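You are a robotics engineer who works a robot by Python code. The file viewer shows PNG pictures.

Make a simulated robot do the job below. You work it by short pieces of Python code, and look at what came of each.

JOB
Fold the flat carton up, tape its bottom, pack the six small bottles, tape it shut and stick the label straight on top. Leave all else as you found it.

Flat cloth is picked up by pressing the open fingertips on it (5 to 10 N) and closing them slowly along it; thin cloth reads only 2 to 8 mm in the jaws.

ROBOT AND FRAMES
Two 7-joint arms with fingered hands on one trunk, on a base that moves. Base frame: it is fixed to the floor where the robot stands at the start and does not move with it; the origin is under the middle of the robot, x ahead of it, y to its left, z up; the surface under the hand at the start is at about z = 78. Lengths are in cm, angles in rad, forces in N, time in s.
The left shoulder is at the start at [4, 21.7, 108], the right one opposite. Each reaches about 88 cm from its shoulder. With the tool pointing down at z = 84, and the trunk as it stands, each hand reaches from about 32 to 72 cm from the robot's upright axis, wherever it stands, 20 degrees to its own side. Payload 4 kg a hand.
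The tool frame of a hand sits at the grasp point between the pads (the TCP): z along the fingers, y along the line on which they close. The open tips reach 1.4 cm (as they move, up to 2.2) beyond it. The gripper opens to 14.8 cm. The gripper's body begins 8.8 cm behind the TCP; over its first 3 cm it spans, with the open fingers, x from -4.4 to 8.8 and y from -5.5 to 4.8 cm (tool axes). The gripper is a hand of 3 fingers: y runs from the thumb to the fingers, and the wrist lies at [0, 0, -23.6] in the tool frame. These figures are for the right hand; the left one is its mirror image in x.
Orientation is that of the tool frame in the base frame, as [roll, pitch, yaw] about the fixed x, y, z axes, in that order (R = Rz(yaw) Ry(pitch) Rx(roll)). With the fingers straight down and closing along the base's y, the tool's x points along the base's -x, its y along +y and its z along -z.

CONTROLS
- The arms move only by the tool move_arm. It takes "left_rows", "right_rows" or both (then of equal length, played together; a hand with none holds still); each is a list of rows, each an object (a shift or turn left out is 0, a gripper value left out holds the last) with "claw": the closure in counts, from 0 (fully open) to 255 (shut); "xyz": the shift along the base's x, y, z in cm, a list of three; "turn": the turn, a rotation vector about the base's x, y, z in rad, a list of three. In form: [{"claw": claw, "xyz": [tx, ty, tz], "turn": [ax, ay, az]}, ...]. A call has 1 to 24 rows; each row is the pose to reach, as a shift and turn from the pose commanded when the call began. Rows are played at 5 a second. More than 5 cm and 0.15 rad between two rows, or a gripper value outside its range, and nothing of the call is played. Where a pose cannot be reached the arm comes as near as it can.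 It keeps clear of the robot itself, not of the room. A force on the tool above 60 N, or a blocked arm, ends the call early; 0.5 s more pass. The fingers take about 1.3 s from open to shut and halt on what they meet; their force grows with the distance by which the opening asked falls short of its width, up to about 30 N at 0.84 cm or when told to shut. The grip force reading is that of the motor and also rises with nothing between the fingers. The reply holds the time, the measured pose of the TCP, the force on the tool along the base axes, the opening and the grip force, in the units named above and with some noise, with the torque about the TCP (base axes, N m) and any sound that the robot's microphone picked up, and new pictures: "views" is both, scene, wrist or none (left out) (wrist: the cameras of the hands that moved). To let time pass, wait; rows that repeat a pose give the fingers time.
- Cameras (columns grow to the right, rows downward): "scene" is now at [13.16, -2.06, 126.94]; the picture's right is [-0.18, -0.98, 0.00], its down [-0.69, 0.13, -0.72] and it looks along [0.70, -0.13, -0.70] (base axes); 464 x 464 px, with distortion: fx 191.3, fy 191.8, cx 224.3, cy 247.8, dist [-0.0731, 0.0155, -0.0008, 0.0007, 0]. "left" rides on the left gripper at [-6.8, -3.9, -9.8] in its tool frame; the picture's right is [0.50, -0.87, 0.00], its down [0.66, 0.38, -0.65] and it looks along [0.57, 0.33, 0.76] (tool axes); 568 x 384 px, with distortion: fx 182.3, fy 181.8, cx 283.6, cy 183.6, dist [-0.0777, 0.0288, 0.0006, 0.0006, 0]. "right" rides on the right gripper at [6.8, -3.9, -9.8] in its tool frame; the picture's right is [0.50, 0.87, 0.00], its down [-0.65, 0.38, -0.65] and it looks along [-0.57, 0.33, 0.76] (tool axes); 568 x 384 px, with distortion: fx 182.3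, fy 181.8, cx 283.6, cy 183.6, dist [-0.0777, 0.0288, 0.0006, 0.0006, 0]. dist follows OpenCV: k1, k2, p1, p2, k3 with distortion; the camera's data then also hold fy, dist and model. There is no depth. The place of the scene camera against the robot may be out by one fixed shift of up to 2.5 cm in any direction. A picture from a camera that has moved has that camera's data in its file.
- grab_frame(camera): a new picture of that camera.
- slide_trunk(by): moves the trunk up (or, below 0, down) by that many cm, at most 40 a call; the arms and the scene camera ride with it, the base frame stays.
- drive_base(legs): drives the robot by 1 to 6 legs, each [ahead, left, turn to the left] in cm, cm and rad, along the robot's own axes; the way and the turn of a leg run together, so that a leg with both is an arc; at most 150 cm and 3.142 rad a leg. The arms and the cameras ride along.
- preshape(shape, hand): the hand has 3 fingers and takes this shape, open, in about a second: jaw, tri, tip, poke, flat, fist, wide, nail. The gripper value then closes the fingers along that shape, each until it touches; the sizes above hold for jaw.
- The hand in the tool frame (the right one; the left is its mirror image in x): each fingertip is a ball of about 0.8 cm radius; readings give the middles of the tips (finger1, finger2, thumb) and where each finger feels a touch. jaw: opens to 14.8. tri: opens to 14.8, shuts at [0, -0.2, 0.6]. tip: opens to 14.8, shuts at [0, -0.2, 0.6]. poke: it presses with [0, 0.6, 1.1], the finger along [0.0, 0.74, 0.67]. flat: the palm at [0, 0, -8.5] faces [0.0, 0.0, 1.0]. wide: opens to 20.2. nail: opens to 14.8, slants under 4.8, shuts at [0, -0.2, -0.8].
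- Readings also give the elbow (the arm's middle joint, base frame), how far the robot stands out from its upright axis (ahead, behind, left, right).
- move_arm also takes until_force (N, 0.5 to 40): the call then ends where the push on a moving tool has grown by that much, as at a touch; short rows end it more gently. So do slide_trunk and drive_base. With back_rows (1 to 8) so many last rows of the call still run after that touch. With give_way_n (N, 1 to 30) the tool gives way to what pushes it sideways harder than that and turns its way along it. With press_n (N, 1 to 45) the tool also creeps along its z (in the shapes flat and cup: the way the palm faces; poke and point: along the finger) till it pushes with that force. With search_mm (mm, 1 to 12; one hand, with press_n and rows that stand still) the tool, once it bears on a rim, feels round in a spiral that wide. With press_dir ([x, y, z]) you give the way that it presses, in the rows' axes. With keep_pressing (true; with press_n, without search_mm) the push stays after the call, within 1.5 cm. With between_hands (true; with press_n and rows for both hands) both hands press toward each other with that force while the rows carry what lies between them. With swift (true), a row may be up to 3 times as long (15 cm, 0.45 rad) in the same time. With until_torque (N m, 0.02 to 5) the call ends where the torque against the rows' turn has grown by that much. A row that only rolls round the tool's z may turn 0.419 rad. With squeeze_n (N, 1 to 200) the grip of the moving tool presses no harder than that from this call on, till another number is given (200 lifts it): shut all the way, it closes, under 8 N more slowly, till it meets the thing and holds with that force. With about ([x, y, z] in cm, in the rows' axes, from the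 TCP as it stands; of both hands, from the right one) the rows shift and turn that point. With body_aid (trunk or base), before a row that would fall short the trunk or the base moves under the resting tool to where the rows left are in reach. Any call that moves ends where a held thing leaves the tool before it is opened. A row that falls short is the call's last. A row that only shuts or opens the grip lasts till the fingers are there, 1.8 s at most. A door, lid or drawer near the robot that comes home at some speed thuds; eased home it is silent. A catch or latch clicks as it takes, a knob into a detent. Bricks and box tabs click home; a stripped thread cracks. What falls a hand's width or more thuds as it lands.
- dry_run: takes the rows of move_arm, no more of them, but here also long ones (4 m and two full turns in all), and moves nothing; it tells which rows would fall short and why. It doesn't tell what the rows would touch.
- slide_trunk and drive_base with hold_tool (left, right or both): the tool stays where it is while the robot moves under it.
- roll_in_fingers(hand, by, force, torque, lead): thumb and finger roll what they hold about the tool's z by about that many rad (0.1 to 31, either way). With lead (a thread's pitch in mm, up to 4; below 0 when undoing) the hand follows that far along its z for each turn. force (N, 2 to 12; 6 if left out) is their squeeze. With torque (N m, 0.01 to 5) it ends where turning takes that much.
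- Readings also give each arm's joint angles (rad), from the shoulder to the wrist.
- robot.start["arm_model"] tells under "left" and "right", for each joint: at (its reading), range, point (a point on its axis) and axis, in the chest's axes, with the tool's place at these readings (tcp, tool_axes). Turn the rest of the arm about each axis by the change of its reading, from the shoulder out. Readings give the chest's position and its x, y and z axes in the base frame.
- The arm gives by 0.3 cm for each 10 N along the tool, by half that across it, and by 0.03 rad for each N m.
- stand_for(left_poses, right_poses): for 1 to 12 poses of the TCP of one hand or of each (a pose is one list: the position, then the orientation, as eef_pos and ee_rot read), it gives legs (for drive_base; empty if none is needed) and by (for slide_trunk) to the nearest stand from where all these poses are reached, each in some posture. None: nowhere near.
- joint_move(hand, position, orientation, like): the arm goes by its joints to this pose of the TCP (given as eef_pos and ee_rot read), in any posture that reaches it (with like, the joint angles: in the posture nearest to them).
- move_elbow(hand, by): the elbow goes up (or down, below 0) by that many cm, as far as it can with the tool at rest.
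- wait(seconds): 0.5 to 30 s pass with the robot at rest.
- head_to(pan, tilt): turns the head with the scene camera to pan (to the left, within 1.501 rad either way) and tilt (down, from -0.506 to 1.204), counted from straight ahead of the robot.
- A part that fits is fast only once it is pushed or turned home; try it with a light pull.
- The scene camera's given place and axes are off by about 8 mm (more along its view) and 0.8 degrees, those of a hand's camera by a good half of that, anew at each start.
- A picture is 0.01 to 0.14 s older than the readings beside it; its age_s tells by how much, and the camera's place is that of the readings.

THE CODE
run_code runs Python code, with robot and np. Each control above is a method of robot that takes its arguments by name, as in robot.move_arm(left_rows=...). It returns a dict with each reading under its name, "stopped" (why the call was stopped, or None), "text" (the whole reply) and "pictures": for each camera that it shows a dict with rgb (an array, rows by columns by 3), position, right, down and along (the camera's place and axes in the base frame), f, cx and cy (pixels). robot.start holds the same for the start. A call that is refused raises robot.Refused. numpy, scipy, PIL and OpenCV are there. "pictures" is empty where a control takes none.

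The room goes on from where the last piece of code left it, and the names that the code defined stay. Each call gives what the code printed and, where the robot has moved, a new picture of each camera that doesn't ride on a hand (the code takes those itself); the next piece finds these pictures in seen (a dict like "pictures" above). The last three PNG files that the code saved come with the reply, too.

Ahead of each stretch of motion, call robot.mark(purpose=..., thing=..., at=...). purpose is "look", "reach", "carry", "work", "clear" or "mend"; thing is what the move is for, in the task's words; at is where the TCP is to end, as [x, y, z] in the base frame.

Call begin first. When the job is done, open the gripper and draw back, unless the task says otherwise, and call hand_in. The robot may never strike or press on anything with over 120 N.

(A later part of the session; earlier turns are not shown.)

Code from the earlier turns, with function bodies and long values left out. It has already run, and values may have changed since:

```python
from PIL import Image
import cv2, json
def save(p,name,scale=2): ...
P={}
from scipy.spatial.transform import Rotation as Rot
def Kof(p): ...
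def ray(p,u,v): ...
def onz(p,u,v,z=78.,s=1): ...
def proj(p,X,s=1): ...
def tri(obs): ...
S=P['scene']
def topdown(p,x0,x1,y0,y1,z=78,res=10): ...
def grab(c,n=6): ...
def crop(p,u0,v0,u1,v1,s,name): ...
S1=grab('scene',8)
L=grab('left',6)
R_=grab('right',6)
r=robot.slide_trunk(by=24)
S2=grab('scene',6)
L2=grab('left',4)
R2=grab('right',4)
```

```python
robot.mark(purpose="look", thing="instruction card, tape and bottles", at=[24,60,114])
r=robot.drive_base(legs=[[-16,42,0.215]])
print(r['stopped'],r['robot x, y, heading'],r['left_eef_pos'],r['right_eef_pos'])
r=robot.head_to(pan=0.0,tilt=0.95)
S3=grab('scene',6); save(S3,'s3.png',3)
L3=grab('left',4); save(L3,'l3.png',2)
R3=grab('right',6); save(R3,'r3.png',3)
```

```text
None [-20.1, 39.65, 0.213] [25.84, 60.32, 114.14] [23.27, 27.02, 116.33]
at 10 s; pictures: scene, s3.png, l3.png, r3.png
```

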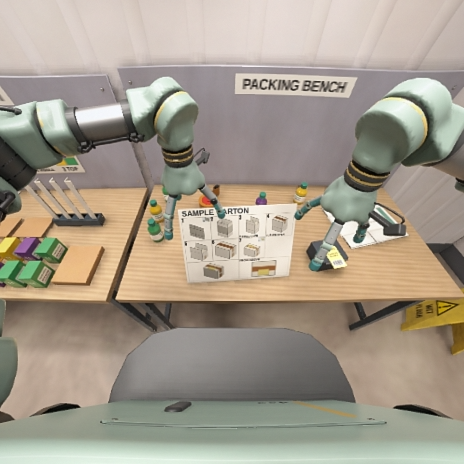

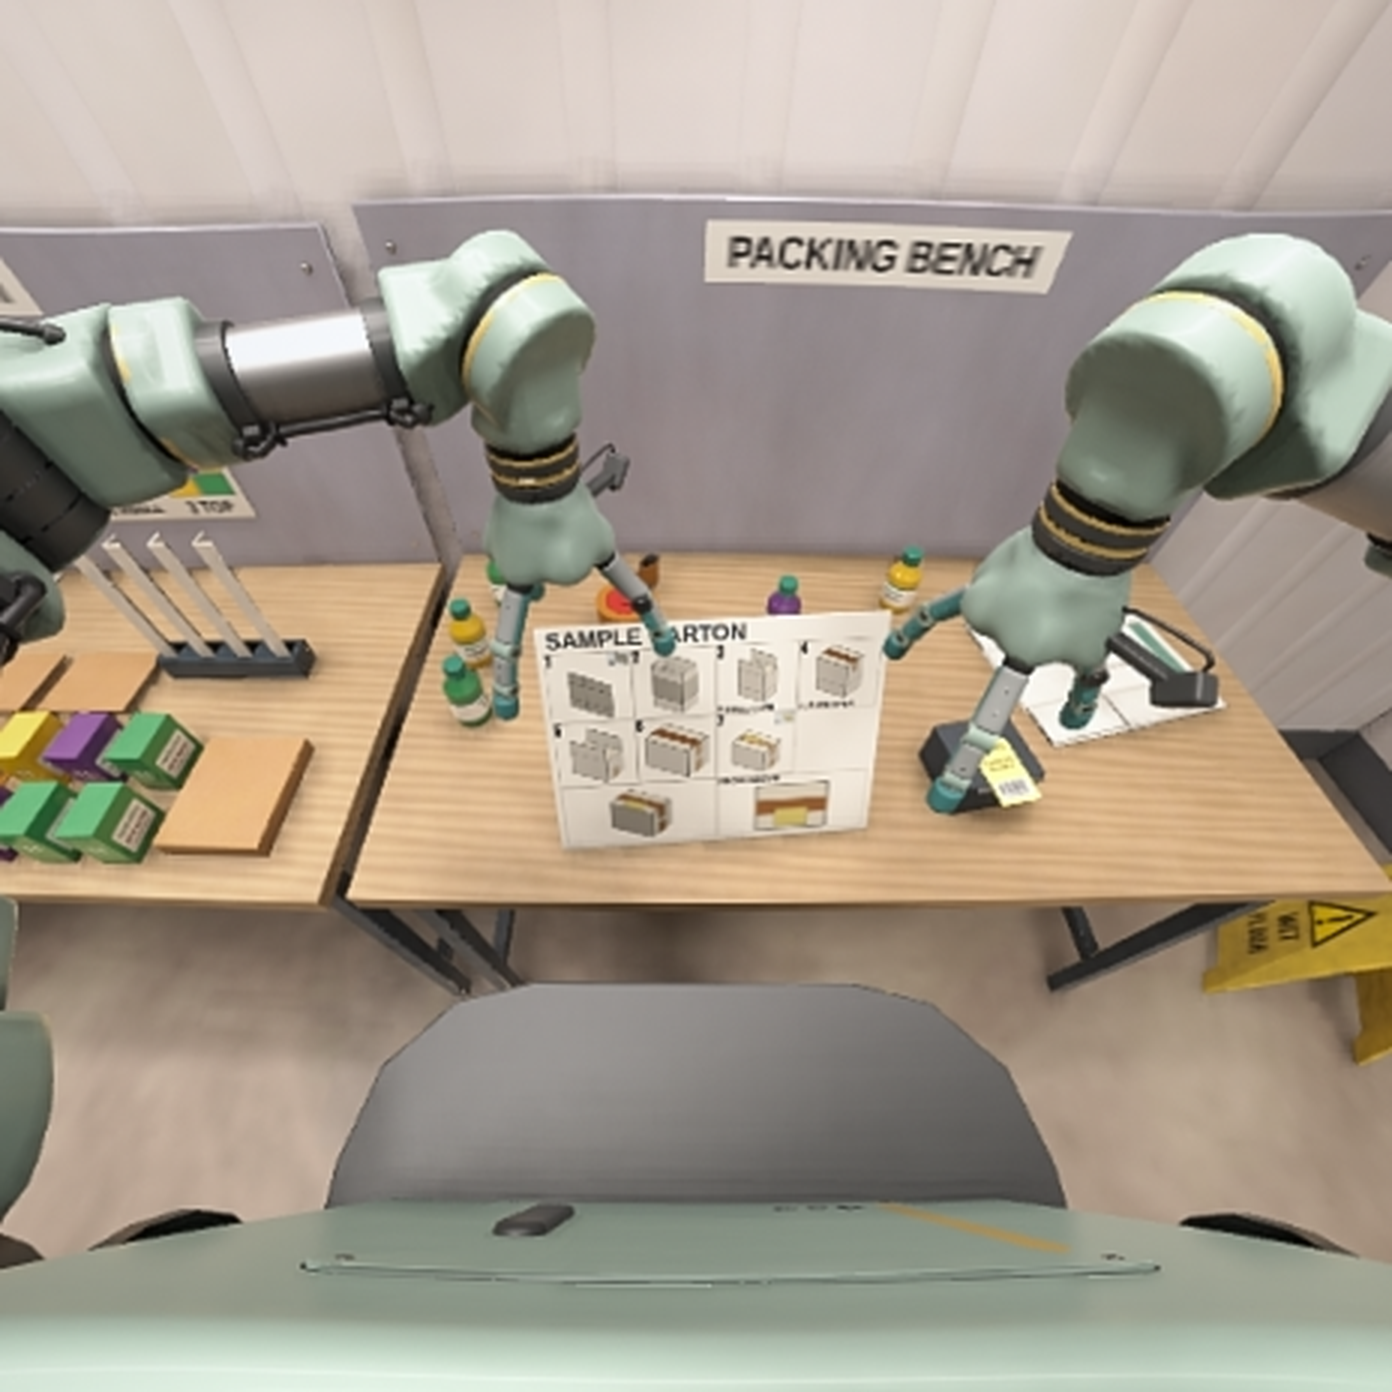

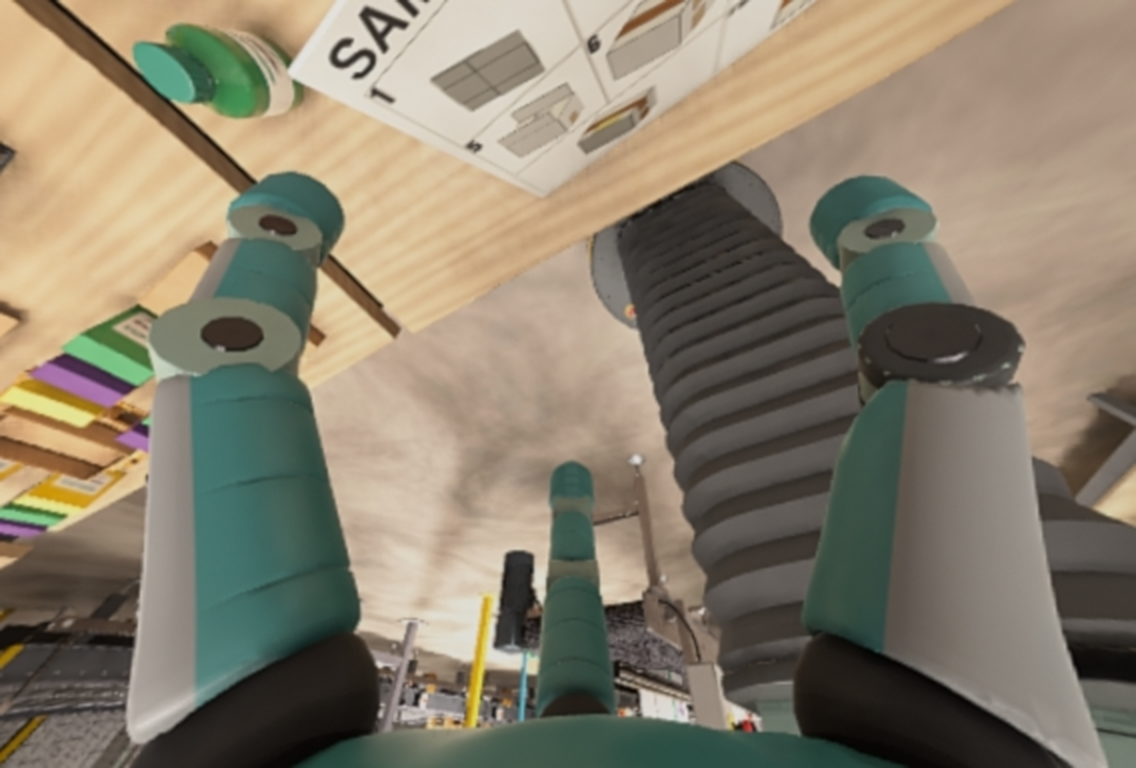

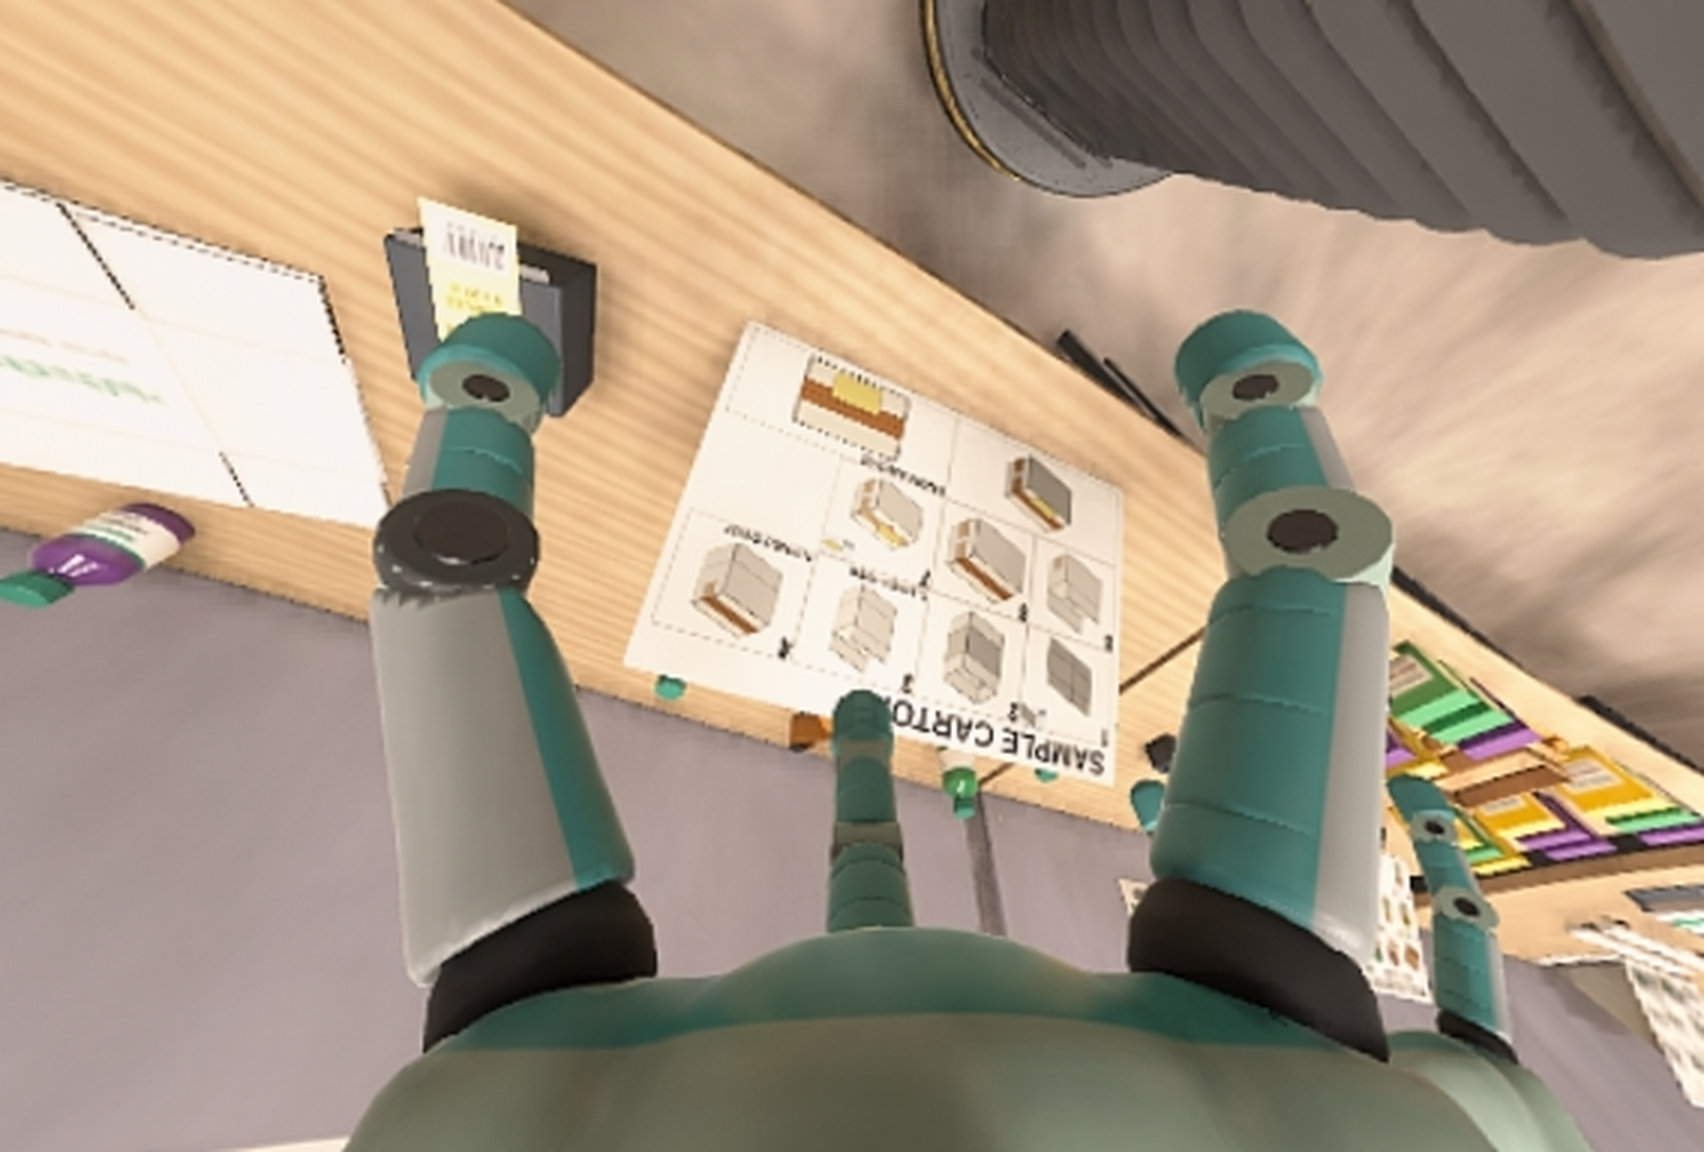

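```python
def planeview(p,O,U,V,w,h):
    a,b=np.meshgrid(np.linspace(0,1,w),np.linspace(0,1,h))
    pts=O+a.reshape(-1,1)*U+b.reshape(-1,1)*V
    Q=pts-np.array(p['position']); C=np.stack([Q@p['right'],Q@p['down'],Q@p['along']],1)
    x=C[:,0]/C[:,2];y=C[:,1]/C[:,2];r2=x*x+y*y;k1,k2,p1,p2,k3=p['dist']
    f=1+k1*r2+k2*r2*r2
    u=p['f']*(x*f+2*p1*x*y+p2*(r2+2*x*x))+p['cx'];v=p['fy']*(y*f+p1*(r2+2*y*y)+2*p2*x*y)+p['cy']
    u[C[:,2]<=0]=-10
    return cv2.remap(np.asarray(p['rgb']).astype(np.uint8),u.reshape(h,w).astype(np.float32),v.reshape(h,w).astype(np.float32),cv2.INTER_LANCZOS4)
TL,e=tri([(S3,534,629,3),(R3,1114,788,3),(L3,289,72,2)]);print(TL,e)
TR,e=tri([(S3,891,611,3),(R3,624,666,3),(S,137,700,3)]);print(TR,e)
BL,e=tri([(S3,563,849,3),(L3,543,196,2)]);print(BL,e)
BR,e=tri([(S3,866,828,3),(R3,750,320,3),(S,318,1047,3)]);print(BR,e)
im=planeview(R3,TL,TR-TL,BL-TL,1400,1000).astype(float)
Image.fromarray(np.clip((im-110)*1.8,0,255).astype(np.uint8)).save('card_r.png')
Image.fromarray(planeview(L3,TL,TR-TL,BL-TL,1400,1000)).save('card_l.png')
Image.fromarray(planeview(S3,TL,TR-TL,BL-TL,1400,1000)).save('card_s.png')
```

```text
[ 36.13  68.99 104.17] [1.2577660057338003, 0.6863844883674325, 0.7966854119918652]
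[ 47.48  28.86 104.12] [0.792185539038236, 1.4306352628833685, 0.7323958412571727]
[21.65 64.88 75.44] [0.13444252074209087, 0.1344425207420657]
[33.75 24.58 77.24] [1.0337542954323555, 1.4537428469070584, 0.45543224979845187]
at 10 s; pictures: card_r.png, card_l.png, card_s.png
```

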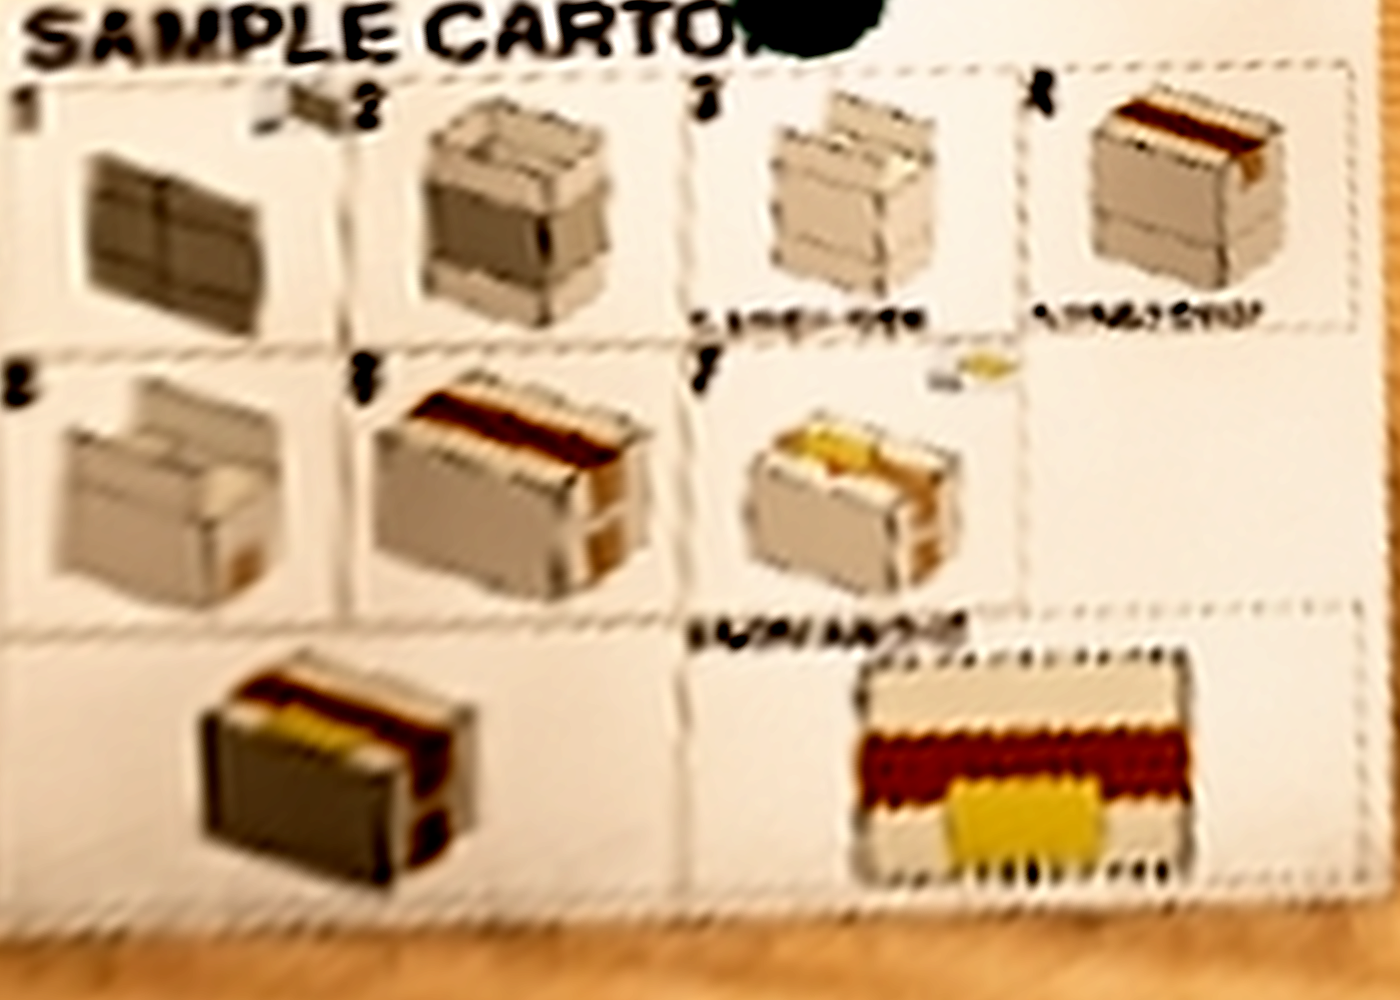

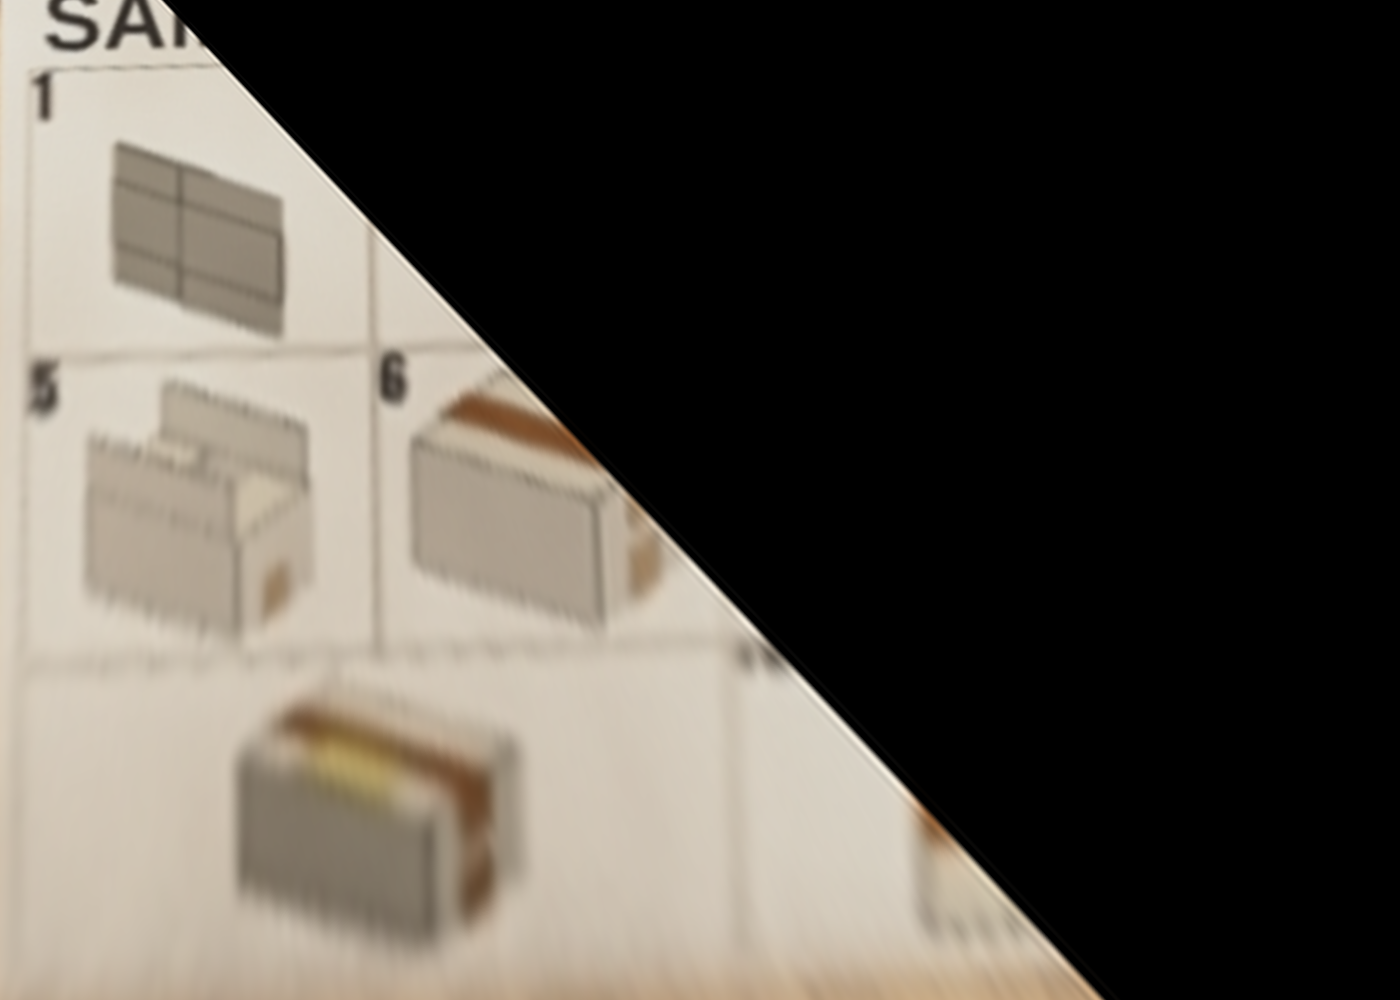

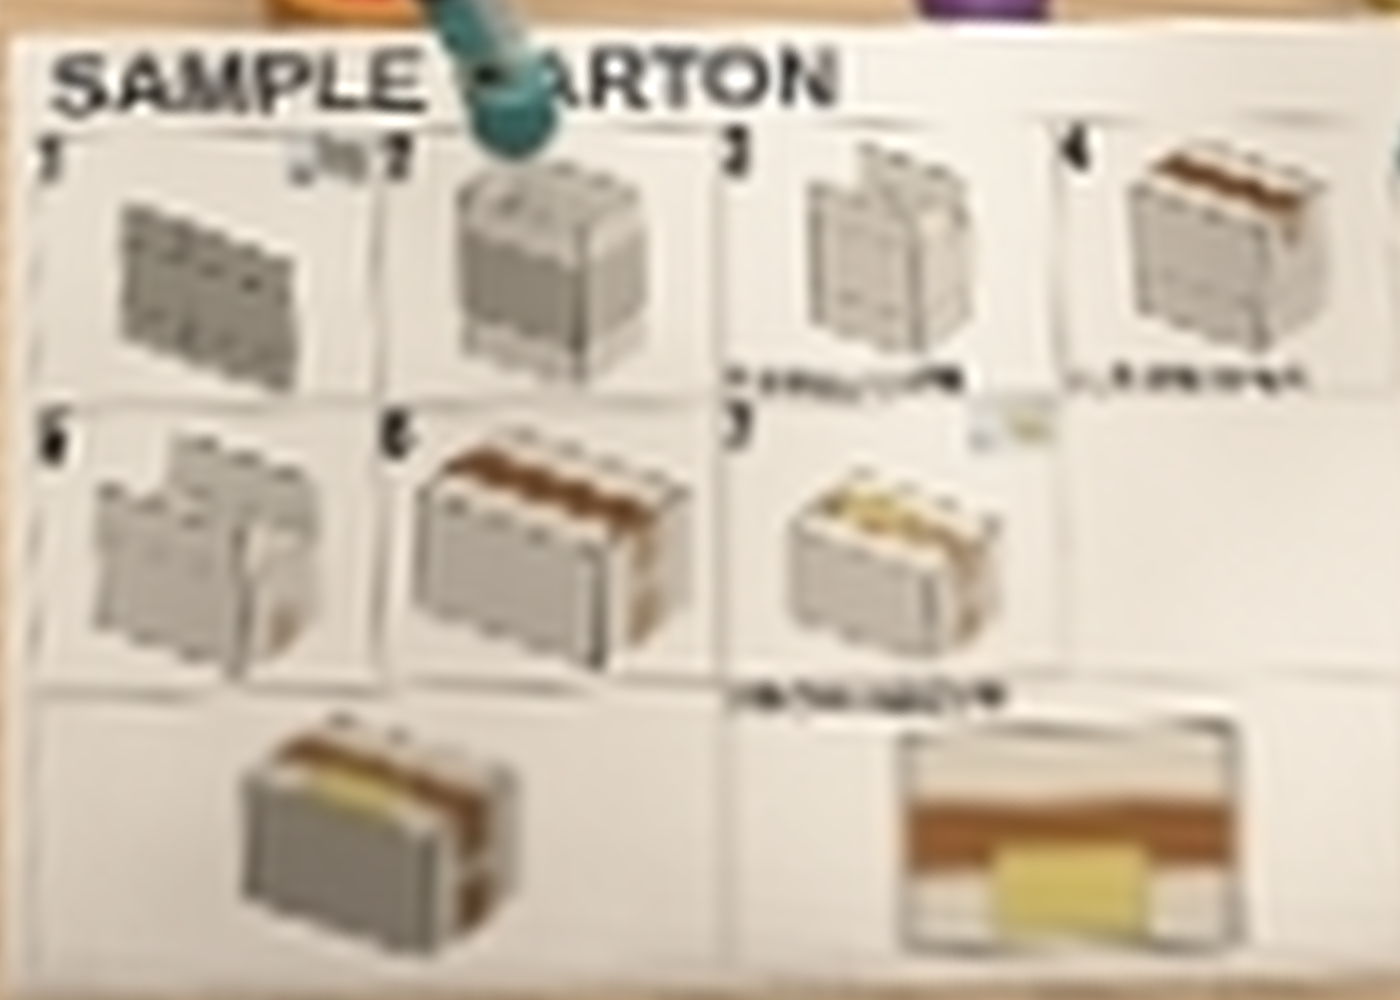

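```python
TH=0.2155
RT=Rot.from_rotvec([0,0,TH]).as_matrix()
def toT(X): return np.array(X,float)@RT
def toB(X): return np.array(X,float)@RT.T
def camT(p):
    q=dict(p)
    for k in ['position','right','down','along']: q[k]=toT(p[k])
    return q
print('table',toT(onz(S3,347,898,78,3)),toT(onz(S3,1390,890,78,3)),toT(onz(S3,462,555,78,3)),toT(onz(S3,1152,562,78,3)))
print('wall',[toT(onz(S,u,v,0,3)) for u,v in [(1030,712),(1385,985),(1250,890)]])
print('sign',[toT(onz(S,u,v,0,3)) for u,v in [(1003,993),(1158,1005)]])
a=topdown(camT(S2),25,100,-60,90,78,9)
Image.fromarray(a).save('td0.png')
Image.fromarray(topdown(camT(L2),40,100,10,90,81,14)).save('td1.png')
crop(S2,175,228,255,288,14,'c1.png')
```

```text
table [26.48 85.81 78.  ] [ 26.52 -55.45  78.  ] [97.96 86.13 78.  ] [ 97.74 -56.63  78.  ]
wall [array([  98.67, -175.1 ,   -0.  ]), array([  -7.82, -177.76,    0.  ]), array([  21.59, -174.49,    0.  ])]
sign [array([ 29.59, -92.54,   0.  ]), array([  12.27, -123.14,   -0.  ])]
at 10 s; pictures: td0.png, td1.png, c1.png
```

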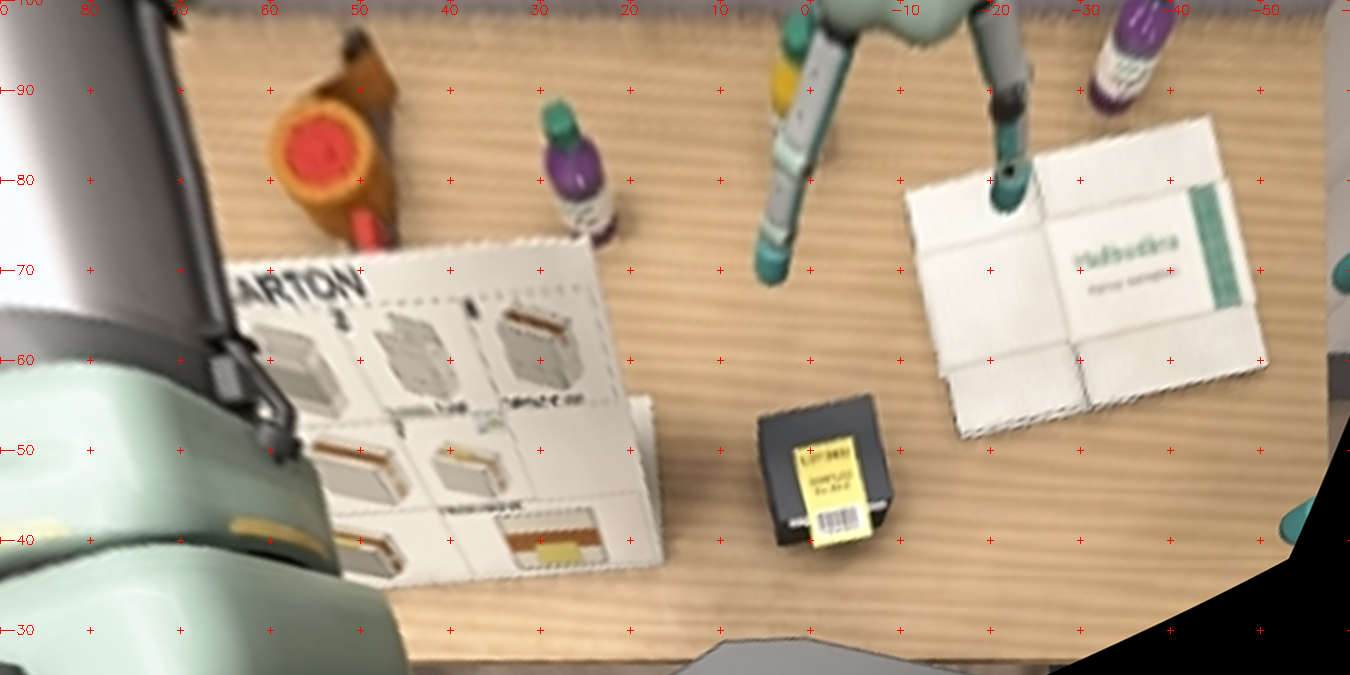

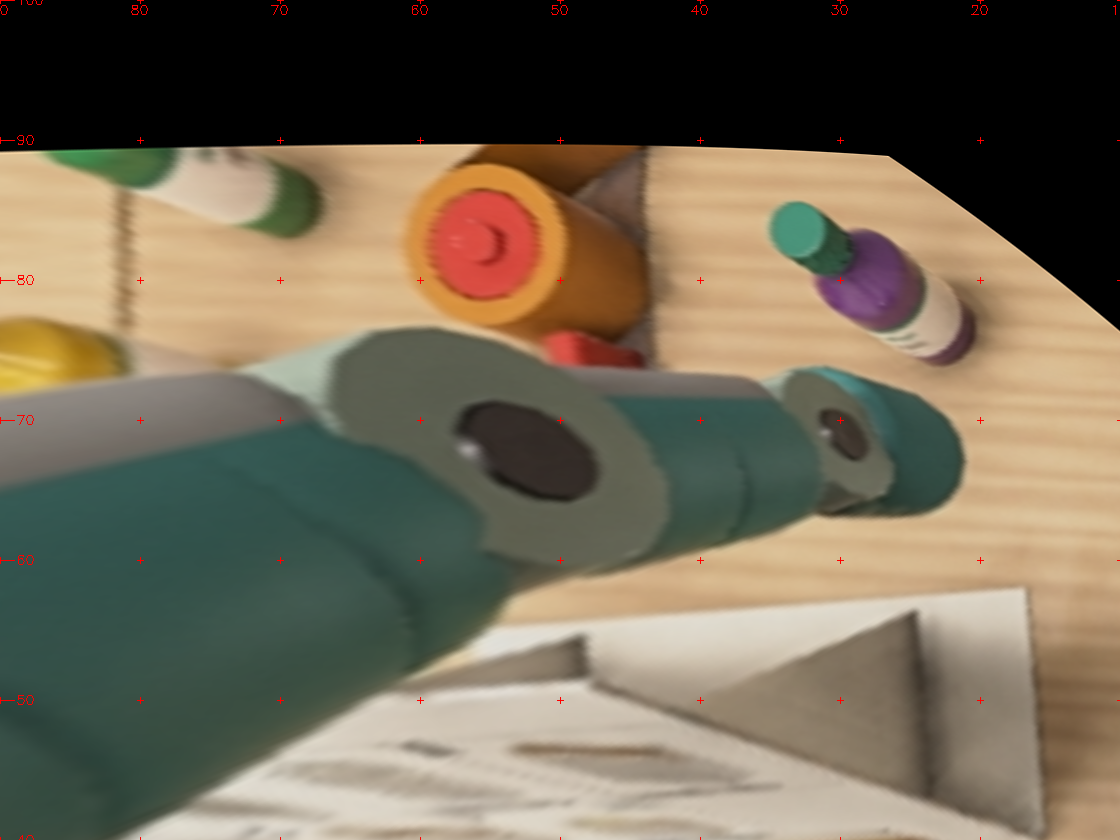

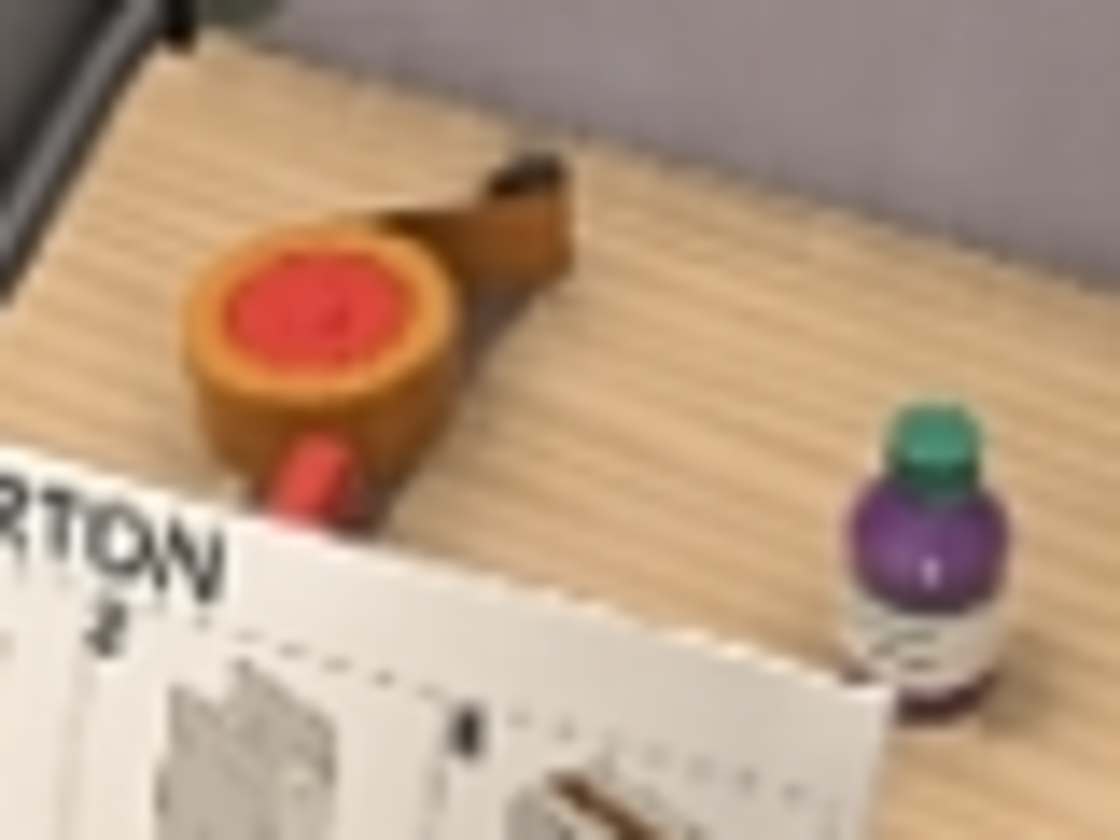

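```python
def axdist(p,u,v,s,c):
    o,d=ray(p,(u+.5)/s-.5,(v+.5)/s-.5)
    t=((np.array(c)-o[:2])@d[:2])/(d[:2]@d[:2]); X=o+t*d
    return X-np.array([c[0],c[1],0]),np.linalg.norm(X[:2]-c)
c=np.array([-20.1,39.65])
for u,v in [(622,245),(650,400),(695,560),(715,660),(765,215),(835,290)]: print('L',axdist(L3,u,v,2,c))
for u,v in [(1110,155),(1300,190),(1500,235),(1660,258),(985,40)]: print('R',axdist(R3,u,v,3,c))
print(tri([(S,465,1110,3),(S1,640,1127,3)]),tri([(S,775,1052,3),(S1,1000,1285,3)]))
print('legs',[toT(onz(S3,u,v,0,3)) for u,v in [(515,985),(495,965),(1052,985),(1092,955)]])
AM=robot.start['arm_model']
def fk(side,q,st=None):
    m=AM[side]; R=np.eye(3); t=np.zeros(3); pts=[]; axs=[]
    for i in range(7):
        a=R@np.array(m['axis'][i]); a/=np.linalg.norm(a); p=R@np.array(m['point'][i])+t
        pts.append(p); axs.append(a)
        Q=Rot.from_rotvec(a*(q[i]-m['at'][i])).as_matrix()
        R=Q@R; t=Q@(t-p)+p
    return R@np.array(m['tcp'])+t, R@np.array(m['tool_axes']).T, np.array(pts), np.array(axs)
for s in ['left','right']:
    print(fk(s,r[s+'_joint angles'])[:3])
print(r['text'])
```

```text
L (array([-0.86, 15.42, -0.82]), np.float64(15.440468362397178))
L (array([ 0.05, 18.6 , 74.78]), np.float64(18.597561620337277))
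L (array([ -0.3 ,  17.52, 104.72]), np.float64(17.517973324124842))
L (array([ -0.16,  17.97, 115.74]), np.float64(17.967495921010475))
L (array([ 14.68, -16.35,  40.44]), np.float64(21.97045587522525))
L (array([ 12.73, -15.33,  71.17]), np.float64(19.92905080327707))
R (array([17.9 , 11.93, 37.02]), np.float64(21.510004480217397))
R (array([17.47, 11.91, 76.39]), np.float64(21.14499222264593))
R (array([18.05, 11.94, 93.5 ]), np.float64(21.638900604516277))
R (array([ 18.25,  11.94, 100.16]), np.float64(21.806484028280035))
R (array([  0.65,   1.26, -85.05]), np.float64(1.420952773081475))
(array([20.8 , 11.35, 90.12]), [3.966569067705889, 3.966569067705889]) (array([ 38.88, -20.95,  36.91]), [1.6623242087824759, 1.662324208782481])
legs [array([33.14, 82.75,  0.  ]), array([37.93, 88.6 ,  0.  ]), array([ 31.98, -52.55,   0.  ]), array([ 39.13, -66.16,   0.  ])]
(array([ 48.45,  10.38, -17.07]), array([[-1.  ,  0.  ,  0.01],
       [ 0.  ,  1.  ,  0.  ],
       [-0.01,  0.  , -1.  ]]), array([[ 3.51, 14.71,  0.09],
       [ 3.51, 21.72,  0.09],
       [13.1 , 26.77,  1.69],
       [36.87, 35.86,  5.58],
       [42.44, 28.34,  6.18],
       [48.3 , 10.37,  6.5 ],
       [48.33, 10.38,  1.  ]]))
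(array([ 38.87, -21.5 , -14.76]), array([[-1.  ,  0.  ,  0.01],
       [ 0.  ,  1.  ,  0.  ],
       [-0.01,  0.  , -1.  ]]), array([[  3.5 , -14.57,   0.11],
       [  3.5 , -21.59,   0.11],
       [ 10.76, -29.79,   0.26],
       [ 29.86, -47.03,   1.54],
       [ 34.6 , -39.4 ,   4.23],
       [ 38.65, -21.52,   8.8 ],
       [ 38.71, -21.51,   3.3 ]]))
clock: 9.8
left_eef_pos: [25.8, 60.36, 114.15]
left_ee_rot: [3.141, -0.003, -2.925]
left_ft_force: [-0.2, -0.3, -0.1]
left_ft_torque: [0.01, 0.01, -0.02]
left_finger_gap: 14.8
left_gripper_force: 0.1
left_shape: jaw
left_fingertips: [[-7.11, 4.07, 0.55], [7.09, 4.05, 0.58], [-0.01, -8.17, 0.61]]
left_joint angles: [1.733, 0.478, -1.607, 1.735, -2.051, 1.932, -0.942]
left_elbow: [8.39, 82.66, 137.22]
right_eef_pos: [23.23, 27.06, 116.35]
right_ee_rot: [3.141, -0.003, -2.926]
right_ft_force: [-1.3, -0.2, 0.3]
right_ft_torque: [-0.02, 0.01, 0.02]
right_finger_gap: 14.79
right_gripper_force: 0.1
right_shape: jaw
right_fingertips: [[7.08, 4.1, 0.59], [-7.11, 4.13, 0.59], [-0.06, -8.17, 0.65]]
right_joint angles: [1.587, 0.846, -1.279, 2.169, -2.22, 2.281, 2.089]
right_elbow: [19.51, 0.19, 133.01]
trunk travel left (down, up): [-48.8, 1.8]
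robot x, y, heading: [-20.1, 39.65, 0.214]
stands out: [58.9, 27.6, 42.0, 54.3]
chest position: [-19.76, 39.72, 131.68]
chest axes: [[0.9768, 0.2139, -0.0046], [-0.2139, 0.9769, 0.0006], [0.0047, 0.0004, 1.0]]
head pan, tilt: [0.002, 0.948]
at 10 s; pictures: none, as the robot has not moved
```

```python
from scipy.spatial.transform import Slerp
from scipy.optimize import least_squares
ST=dict(r)
def upd(r):
    for k,v in r.items():
        if k not in('pictures',): ST[k]=v
    return r
def pose(s):
    return toT(ST[s+'_eef_pos']), RT.T@Rot.from_euler('xyz',ST[s+'_ee_rot']).as_matrix()
def baseT():
    b=ST['robot x, y, heading']; p=toT([b[0],b[1],0]); return np.array([p[0],p[1],b[2]-TH])
def chestT():
    return toT(ST['chest position']), RT.T@np.array(ST['chest axes']).T
def Rz(a): return Rot.from_rotvec([0,0,np.radians(a)]).as_matrix()
def Rx(a): return Rot.from_rotvec([np.radians(a),0,0]).as_matrix()
def Ry(a): return Rot.from_rotvec([0,np.radians(a),0]).as_matrix()
def frame(z,y):
    z=np.array(z,float);z/=np.linalg.norm(z);y=np.array(y,float);y=y-z*(y@z);y/=np.linalg.norm(y);return np.stack([np.cross(y,z),y,z],1)
DOWN=frame([0,0,-1],[0,1,0])
def tips(s):
    p,R=pose(s); return p+np.array(ST[s+'_fingertips'])@R.T
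def show(r=None,sides=('left','right')):
    if r is not None:
        if r.get('stopped'): print('STOPPED:',r['stopped'])
        known=('clock','left_','right_','trunk travel','robot x','stands out','chest ','head pan')
        for l in r['text'].split('\n'):
            if not l.startswith(known) or 'touch' in l or 'mean' in l: print('  >',l)
    for s in sides:
        p,R=pose(s)
        print(s,'p',p,'z',R[:,2],'y',R[:,1],'F',toT(ST[s+'_ft_force']),'M',toT(ST[s+'_ft_torque']),'gap',ST[s+'_finger_gap'],'grip',ST[s+'_gripper_force'])
        print('    q',np.array(ST[s+'_joint angles']),'elbow',toT(ST[s+'_elbow']))
def mark(purpose,thing,at): robot.mark(purpose=purpose,thing=thing,at=[float(round(x,1)) for x in toB(at)])
def interp(p0,R0,way,step=4.0,rstep=0.13):
    """way: list of (p,R). returns cumulative cost and sampler"""
    Ps=[np.array(p0,float)];Rs=[R0]
    for p,R in way:
        Ps.append(Ps[-1] if p is None else np.array(p,float)); Rs.append(Rs[-1] if R is None else R)
    c=[0]
    for i in range(1,len(Ps)):
        a=np.linalg.norm(Rot.from_matrix(Rs[i]@Rs[i-1].T).as_rotvec())
        c.append(c[-1]+max(np.linalg.norm(Ps[i]-Ps[i-1])/step,a/rstep,1e-4))
    c=np.array(c); sl=Slerp(c,Rot.from_matrix(np.array(Rs))); Ps=np.array(Ps)
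    def f(u):
        t=min(max(u*c[-1],0),c[-1]); return np.array([np.interp(t,c,Ps[:,k]) for k in range(3)]), sl(t).as_matrix()
    return c[-1],f
def mkrows(s,poses,claws=None):
    p0,R0=pose(s); rows=[]
    for i,(p,R) in enumerate(poses):
        d={'xyz':[float(x) for x in toB(p-p0)],'turn':[float(x) for x in toB(Rot.from_matrix(R@R0.T).as_rotvec())]}
        if claws is not None and claws[i] is not None: d['claw']=float(claws[i])
        rows.append(d)
    return rows
CL={'left':0.,'right':0.}
def plan(left=None,right=None,step=4.0,rstep=0.13,n=None):
    fs={};N=1
    for s,w in (('left',left),('right',right)):
        if w is not None:
            c,f=interp(*pose(s),w,step,rstep); fs[s]=f; N=max(N,int(np.ceil(c-1e-6)))
    if n: N=max(N,n)
    return {s:[f((i+1)/N) for i in range(N)] for s,f in fs.items()},N
def go(left=None,right=None,step=4.0,rstep=0.13,n=None,lclaw=None,rclaw=None,hold=0,quiet=False,**kw):
    PS,N=plan(left,right,step,rstep,n)
    for s in PS: PS[s]+= [PS[s][-1]]*hold
    cl={}
    for s,c in (('left',lclaw),('right',rclaw)):
        if s in PS and c is not None:
            cl[s]=[CL[s]+(c-CL[s])*min(1,(i+1)/N) for i in range(N+hold)]; CL[s]=c
    N+=hold
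    nch=int(np.ceil(N/24)); ch=int(np.ceil(N/nch))
    for i0 in range(0,N,ch):
        a={s+'_rows':mkrows(s,PS[s][i0:i0+ch],cl[s][i0:i0+ch] if s in cl else None) for s in PS}
        r=upd(robot.move_arm(**a,**kw))
        if r['stopped']: break
    if not quiet or r['stopped']: show(r,list(PS))
    return r
def dry(left=None,right=None):
    PS,N=plan(left,right,4,0.13)
    if N>24: PS,N=plan(left,right,4*N/23.5,0.13*N/23.5)
    r=robot.dry_run(**{s+'_rows':mkrows(s,PS[s]) for s in PS}); print(r['text']); return r
def drive(x,y,hd,**kw):
    b=baseT(); d=np.array([x-b[0],y-b[1],0]); t=np.radians(hd)-b[2]
    v=Rz(-np.degrees(b[2]+t/2))@d
    if abs(t)>1e-3: v=v*(t/2)/np.sin(t/2)
    r=upd(robot.drive_base(legs=[[float(v[0]),float(v[1]),float(t)]],**kw)); b=baseT(); print('base',b[:2],np.degrees(b[2]),r['stopped']); return r
def gT(c,n=4): return camT(grab(c,n))
mark('reach','tape gun',[66,47,100])
r=drive(0,35,-45)
show(r)
GUNR=frame([0,0,-1],[0,-1,0])
p,R=pose('left')
r=dry(left=[([55,25,114],Rz(110)@R),([66,46,110],GUNR),([67,47,81],GUNR)])
print(r.keys())
```

```text
base [-0.27 35.26] -44.8912432485 None
left p [ 42.22   7.92 114.29] z [-0.  0. -1.] y [0.7  0.71 0.  ] F [ 1.3   0.33 -0.2 ] M [-0.   -0.01  0.01] gap 14.8 grip 0.0
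    q [ 1.74  0.48 -1.61  1.74 -2.05  1.93 -0.94] elbow [ 51.7   34.15 137.21]
right p [ 12.98  -8.08 116.51] z [-0.  0. -1.] y [ 0.7   0.71 -0.  ] F [ 0.08 -0.12 -1.2 ] M [-0.    0.03  0.  ] gap 14.79 grip 0.2
    q [ 1.59  0.85 -1.28  2.17 -2.22  2.28  2.09] elbow [-11.5  -19.3  133.14]
left hand would fall short: row 16, 17, 18, 19, 20, 21, 22, 23, 24 (row 16: joint 3, 7 at its end (1 is at the shoulder); short by 0.7 cm and 1.623 rad; another posture of the arm reaches the last pose; with body_aid the robot looks for a place from which the rows are in reach)
left fingertips at the last pose, as now bent (base frame): [[49.4, 54.7, 80.4], [63.3, 57.7, 80.4], [53.7, 68.2, 80.4]]
dict_keys(['stopped', 'text', 'left hand would fall short', 'left fingertips at the last pose, as now bent (base frame)', 'pictures'])
at 12 s; pictures: scene
```

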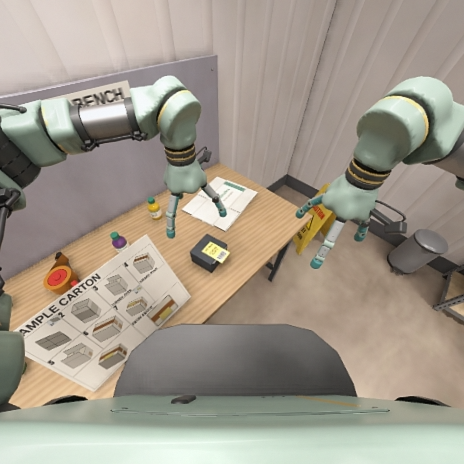

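```python
def fkT(s,q,ch=None):
    c,C=ch if ch is not None else chestT()
    p,R,pts,axs=fk(s,q); return c+C@p, C@R, c+pts@C.T, axs@C.T
def chest_at(x,y,hd,z): return np.array([x,y,z])+Rz(hd)@np.array([0.3,0,0]), Rz(hd)
def ik(s,p,R,q0=None,ch=None,w=0.02,iters=60):
    q=np.array(ST[s+'_joint angles'] if q0 is None else q0,float); rg=np.array(AM[s]['range'])
    for it in range(iters):
        P_,R_,pts,axs=fkT(s,q,ch)
        e=np.r_[(p-P_)/30,Rot.from_matrix(R@R_.T).as_rotvec()]
        if np.linalg.norm(e)<1e-4: break
        J=np.vstack([np.cross(axs,P_-pts).T/30,axs.T])
        e=e*min(1,0.3/np.linalg.norm(e))
        act=np.ones(7)
        for k in range(3):
            Ja=J*act; dq=Ja.T@np.linalg.solve(Ja@Ja.T+w*w*np.eye(6),e)
            bad=((q+dq<rg[:,0]+0.02)&(dq<0))|((q+dq>rg[:,1]-0.02)&(dq>0))
            if not bad.any(): break
            act[bad]=0
        q=np.clip(q+dq,rg[:,0]+0.02,rg[:,1]-0.02)
    P_,R_,pts,axs=fkT(s,q,ch)
    return q,np.linalg.norm(p-P_),np.linalg.norm(Rot.from_matrix(R@R_.T).as_rotvec()),pts
def sim(s,way,q0=None,ch=None,start=None,every=4):
    c,f=interp(*(start or pose(s)),way); N=int(np.ceil(c)); q=q0
    for i in range(N):
        p,R=f((i+1)/N); q,ep,er,pts=ik(s,p,R,q,ch)
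        if i%every==every-1 or i==N-1: print(i,p,q,'err %.1f %.2f'%(ep,er),'elb',pts[3])
    return q
def allik(s,p,R,ch=None,n=40,seed=0):
    rg=np.array(AM[s]['range']); rs=np.random.RandomState(seed); out=[]
    for i in range(n):
        q,ep,er,pts=ik(s,np.array(p,float),R,rs.uniform(rg[:,0],rg[:,1]),ch,iters=80)
        if ep<0.2 and er<0.02: out.append((q,pts[3],np.min(np.minimum(q-rg[:,0],rg[:,1]-q))))
    return out
p,R=pose('left')
sim('left',[([55,25,114],Rz(110)@R),([66,46,110],GUNR),([67,47,81],GUNR)])
print()
sim('left',[([66,46,110],DOWN),([67,47,81],DOWN)])
for q,e,m in sorted(allik('left',[67,47,81],GUNR),key=lambda a:-a[1][2]): print(q,e,round(m,2))
S4=gT('scene',6); crop(S4,20,225,140,320,9,'c1.png')
```

```text
3 [ 45.63  12.47 114.21] [ 1.7   0.62 -1.56  1.8  -2.1   1.99 -0.53] err 0.0 0.00 elb [ 53.55  39.18 135.83]
7 [ 49.03  17.02 114.14] [ 1.67  0.76 -1.52  1.85 -2.16  2.05 -0.14] err 0.0 0.00 elb [ 54.53  44.25 134.65]
11 [ 52.44  21.58 114.06] [ 1.63  0.9  -1.47  1.87 -2.21  2.11  0.23] err 0.0 0.00 elb [ 54.75  49.14 133.57]
15 [ 55.7   26.34 113.75] [ 1.59  1.03 -1.41  1.87 -2.26  2.16  0.58] err 0.0 0.00 elb [ 54.31  53.85 132.52]
19 [ 58.52  31.72 112.72] [ 1.52  1.16 -1.35  1.87 -2.3   2.17  0.94] err 0.0 0.00 elb [ 53.15  58.71 131.37]
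23 [ 61.33  37.09 111.7 ] [ 1.43  1.28 -1.28  1.83 -2.32  2.15  1.29] err 0.0 0.00 elb [ 51.55  62.88 130.72]
27 [ 64.15  42.47 110.67] [ 1.36  1.38 -1.23  1.75 -2.31  2.11  1.65] err 0.0 0.00 elb [ 49.84  66.2  130.57]
31 [ 66.19  46.19 104.59] [ 1.18  1.44 -1.23  1.66 -2.21  1.85  1.99] err 0.0 0.00 elb [ 48.71  67.94 129.61]
35 [66.73 46.73 88.86] [ 0.88  1.31 -1.32  1.46 -2.08  1.35  2.13] err 0.0 0.00 elb [ 49.55  65.26 124.38]
37 [67. 47. 81.] [ 0.76  1.18 -1.33  1.25 -2.02  1.16  2.11] err 0.0 0.00 elb [ 49.68  62.49 120.09]

3 [ 50.45  21.09 112.81] [ 1.73  0.88 -1.64  1.93 -2.09  1.94 -0.88] err 0.0 0.00 elb [ 54.61  48.7  135.48]
7 [ 58.68  34.27 111.32] [ 1.75  1.24 -1.7   1.9  -2.13  1.95 -1.  ] err 0.0 0.00 elb [ 52.12  61.41 133.95]
11 [ 66.06  46.06 108.28] [ 1.73  1.44 -1.75  1.68 -2.16  1.88 -1.16] err 0.0 0.00 elb [ 48.74  67.99 132.32]
15 [66.6  46.6  92.69] [ 1.38  1.35 -1.86  1.53 -1.96  1.3  -0.96] err 0.0 0.00 elb [ 50.18  65.4  128.83]
18 [67. 47. 81.] [ 1.11  1.17 -1.87  1.25 -1.77  0.96 -0.96] err 0.0 0.00 elb [ 51.45  60.67 123.34]
[ 1.39  1.1  -2.36  1.25  2.06 -0.75 -0.56] [ 53.    57.8  126.22] 0.2
[ 1.39  1.1  -2.36  1.25 -1.47  0.75  2.2 ] [ 52.99  57.83 126.19] 0.21
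[ 1.39  1.1  -2.36  1.25  2.06 -0.76 -0.55] [ 52.98  57.86 126.17] 0.21
[1.47 0.4  2.54 1.25 1.11 0.77 0.57] [ 52.49  36.28 125.92] 0.03
[1.47 0.4  2.53 1.25 1.11 0.78 0.57] [ 52.47  36.23 125.87] 0.03
[1.47 0.4  2.53 1.25 1.11 0.78 0.57] [ 52.42  36.14 125.8 ] 0.04
[1.45 0.38 2.48 1.25 1.16 0.83 0.54] [ 52.08  35.48 125.2 ] 0.08
[ 1.06  1.18 -1.8   1.25  1.86 -0.99 -0.44] [ 51.23  60.97 122.94] 0.76
[ 0.99  1.18 -1.69  1.25  1.83 -1.03 -0.43] [ 50.87  61.41 122.27] 0.88
[ 0.89  1.18 -1.53  1.25 -1.93  1.09  2.14] [ 50.35  61.94 121.31] 0.86
[ 0.87  1.18 -1.5   1.25  1.79 -1.1  -0.41] [ 50.27  62.02 121.17] 1.06
[1.12 0.15 1.89 1.25 1.53 1.44 0.4 ] [ 46.46  31.31 115.2 ] 0.55
[ 0.35  1.05 -0.58  1.25  1.58 -1.51 -0.36] [ 46.33  63.26 114.05] 1.22
[ 1.01  0.12  1.72  1.25 -0.58 -1.6  -1.79] [ 44.85  31.79 112.29] 0.52
[ 0.93  0.11  1.59  1.25 -0.41 -1.73 -1.68] [ 43.62  32.69 110.04] 0.52
[0.27 0.56 0.35 1.25 2.81 2.13 1.15] [ 40.14  54.58 103.14] 0.05
[0.55 0.23 0.97 1.25 2.05 2.16 0.58] [ 39.66  41.52 102.66] 0.63
[0.54 0.23 0.96 1.25 2.06 2.17 0.59] [ 39.63  41.72 102.59] 0.63
[0.31 0.49 0.47 1.25 2.64 2.19 1.02] [ 39.65  52.26 102.31] 0.22
[ 0.33  0.45  0.52  1.25  0.98 -2.21 -0.62] [ 39.46  51.04 102.02] 0.65
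[ 0.36  0.41  0.59  1.25  0.91 -2.22 -0.67] [ 39.31  49.57 101.78] 0.64
[0.38 0.38 0.65 1.25 2.4  2.23 0.83] [ 39.24  48.4  101.69] 0.46
[0.4  0.35 0.7  1.25 2.33 2.23 0.78] [ 39.21  47.21 101.67] 0.53
at 12 s; pictures: c1.png
```

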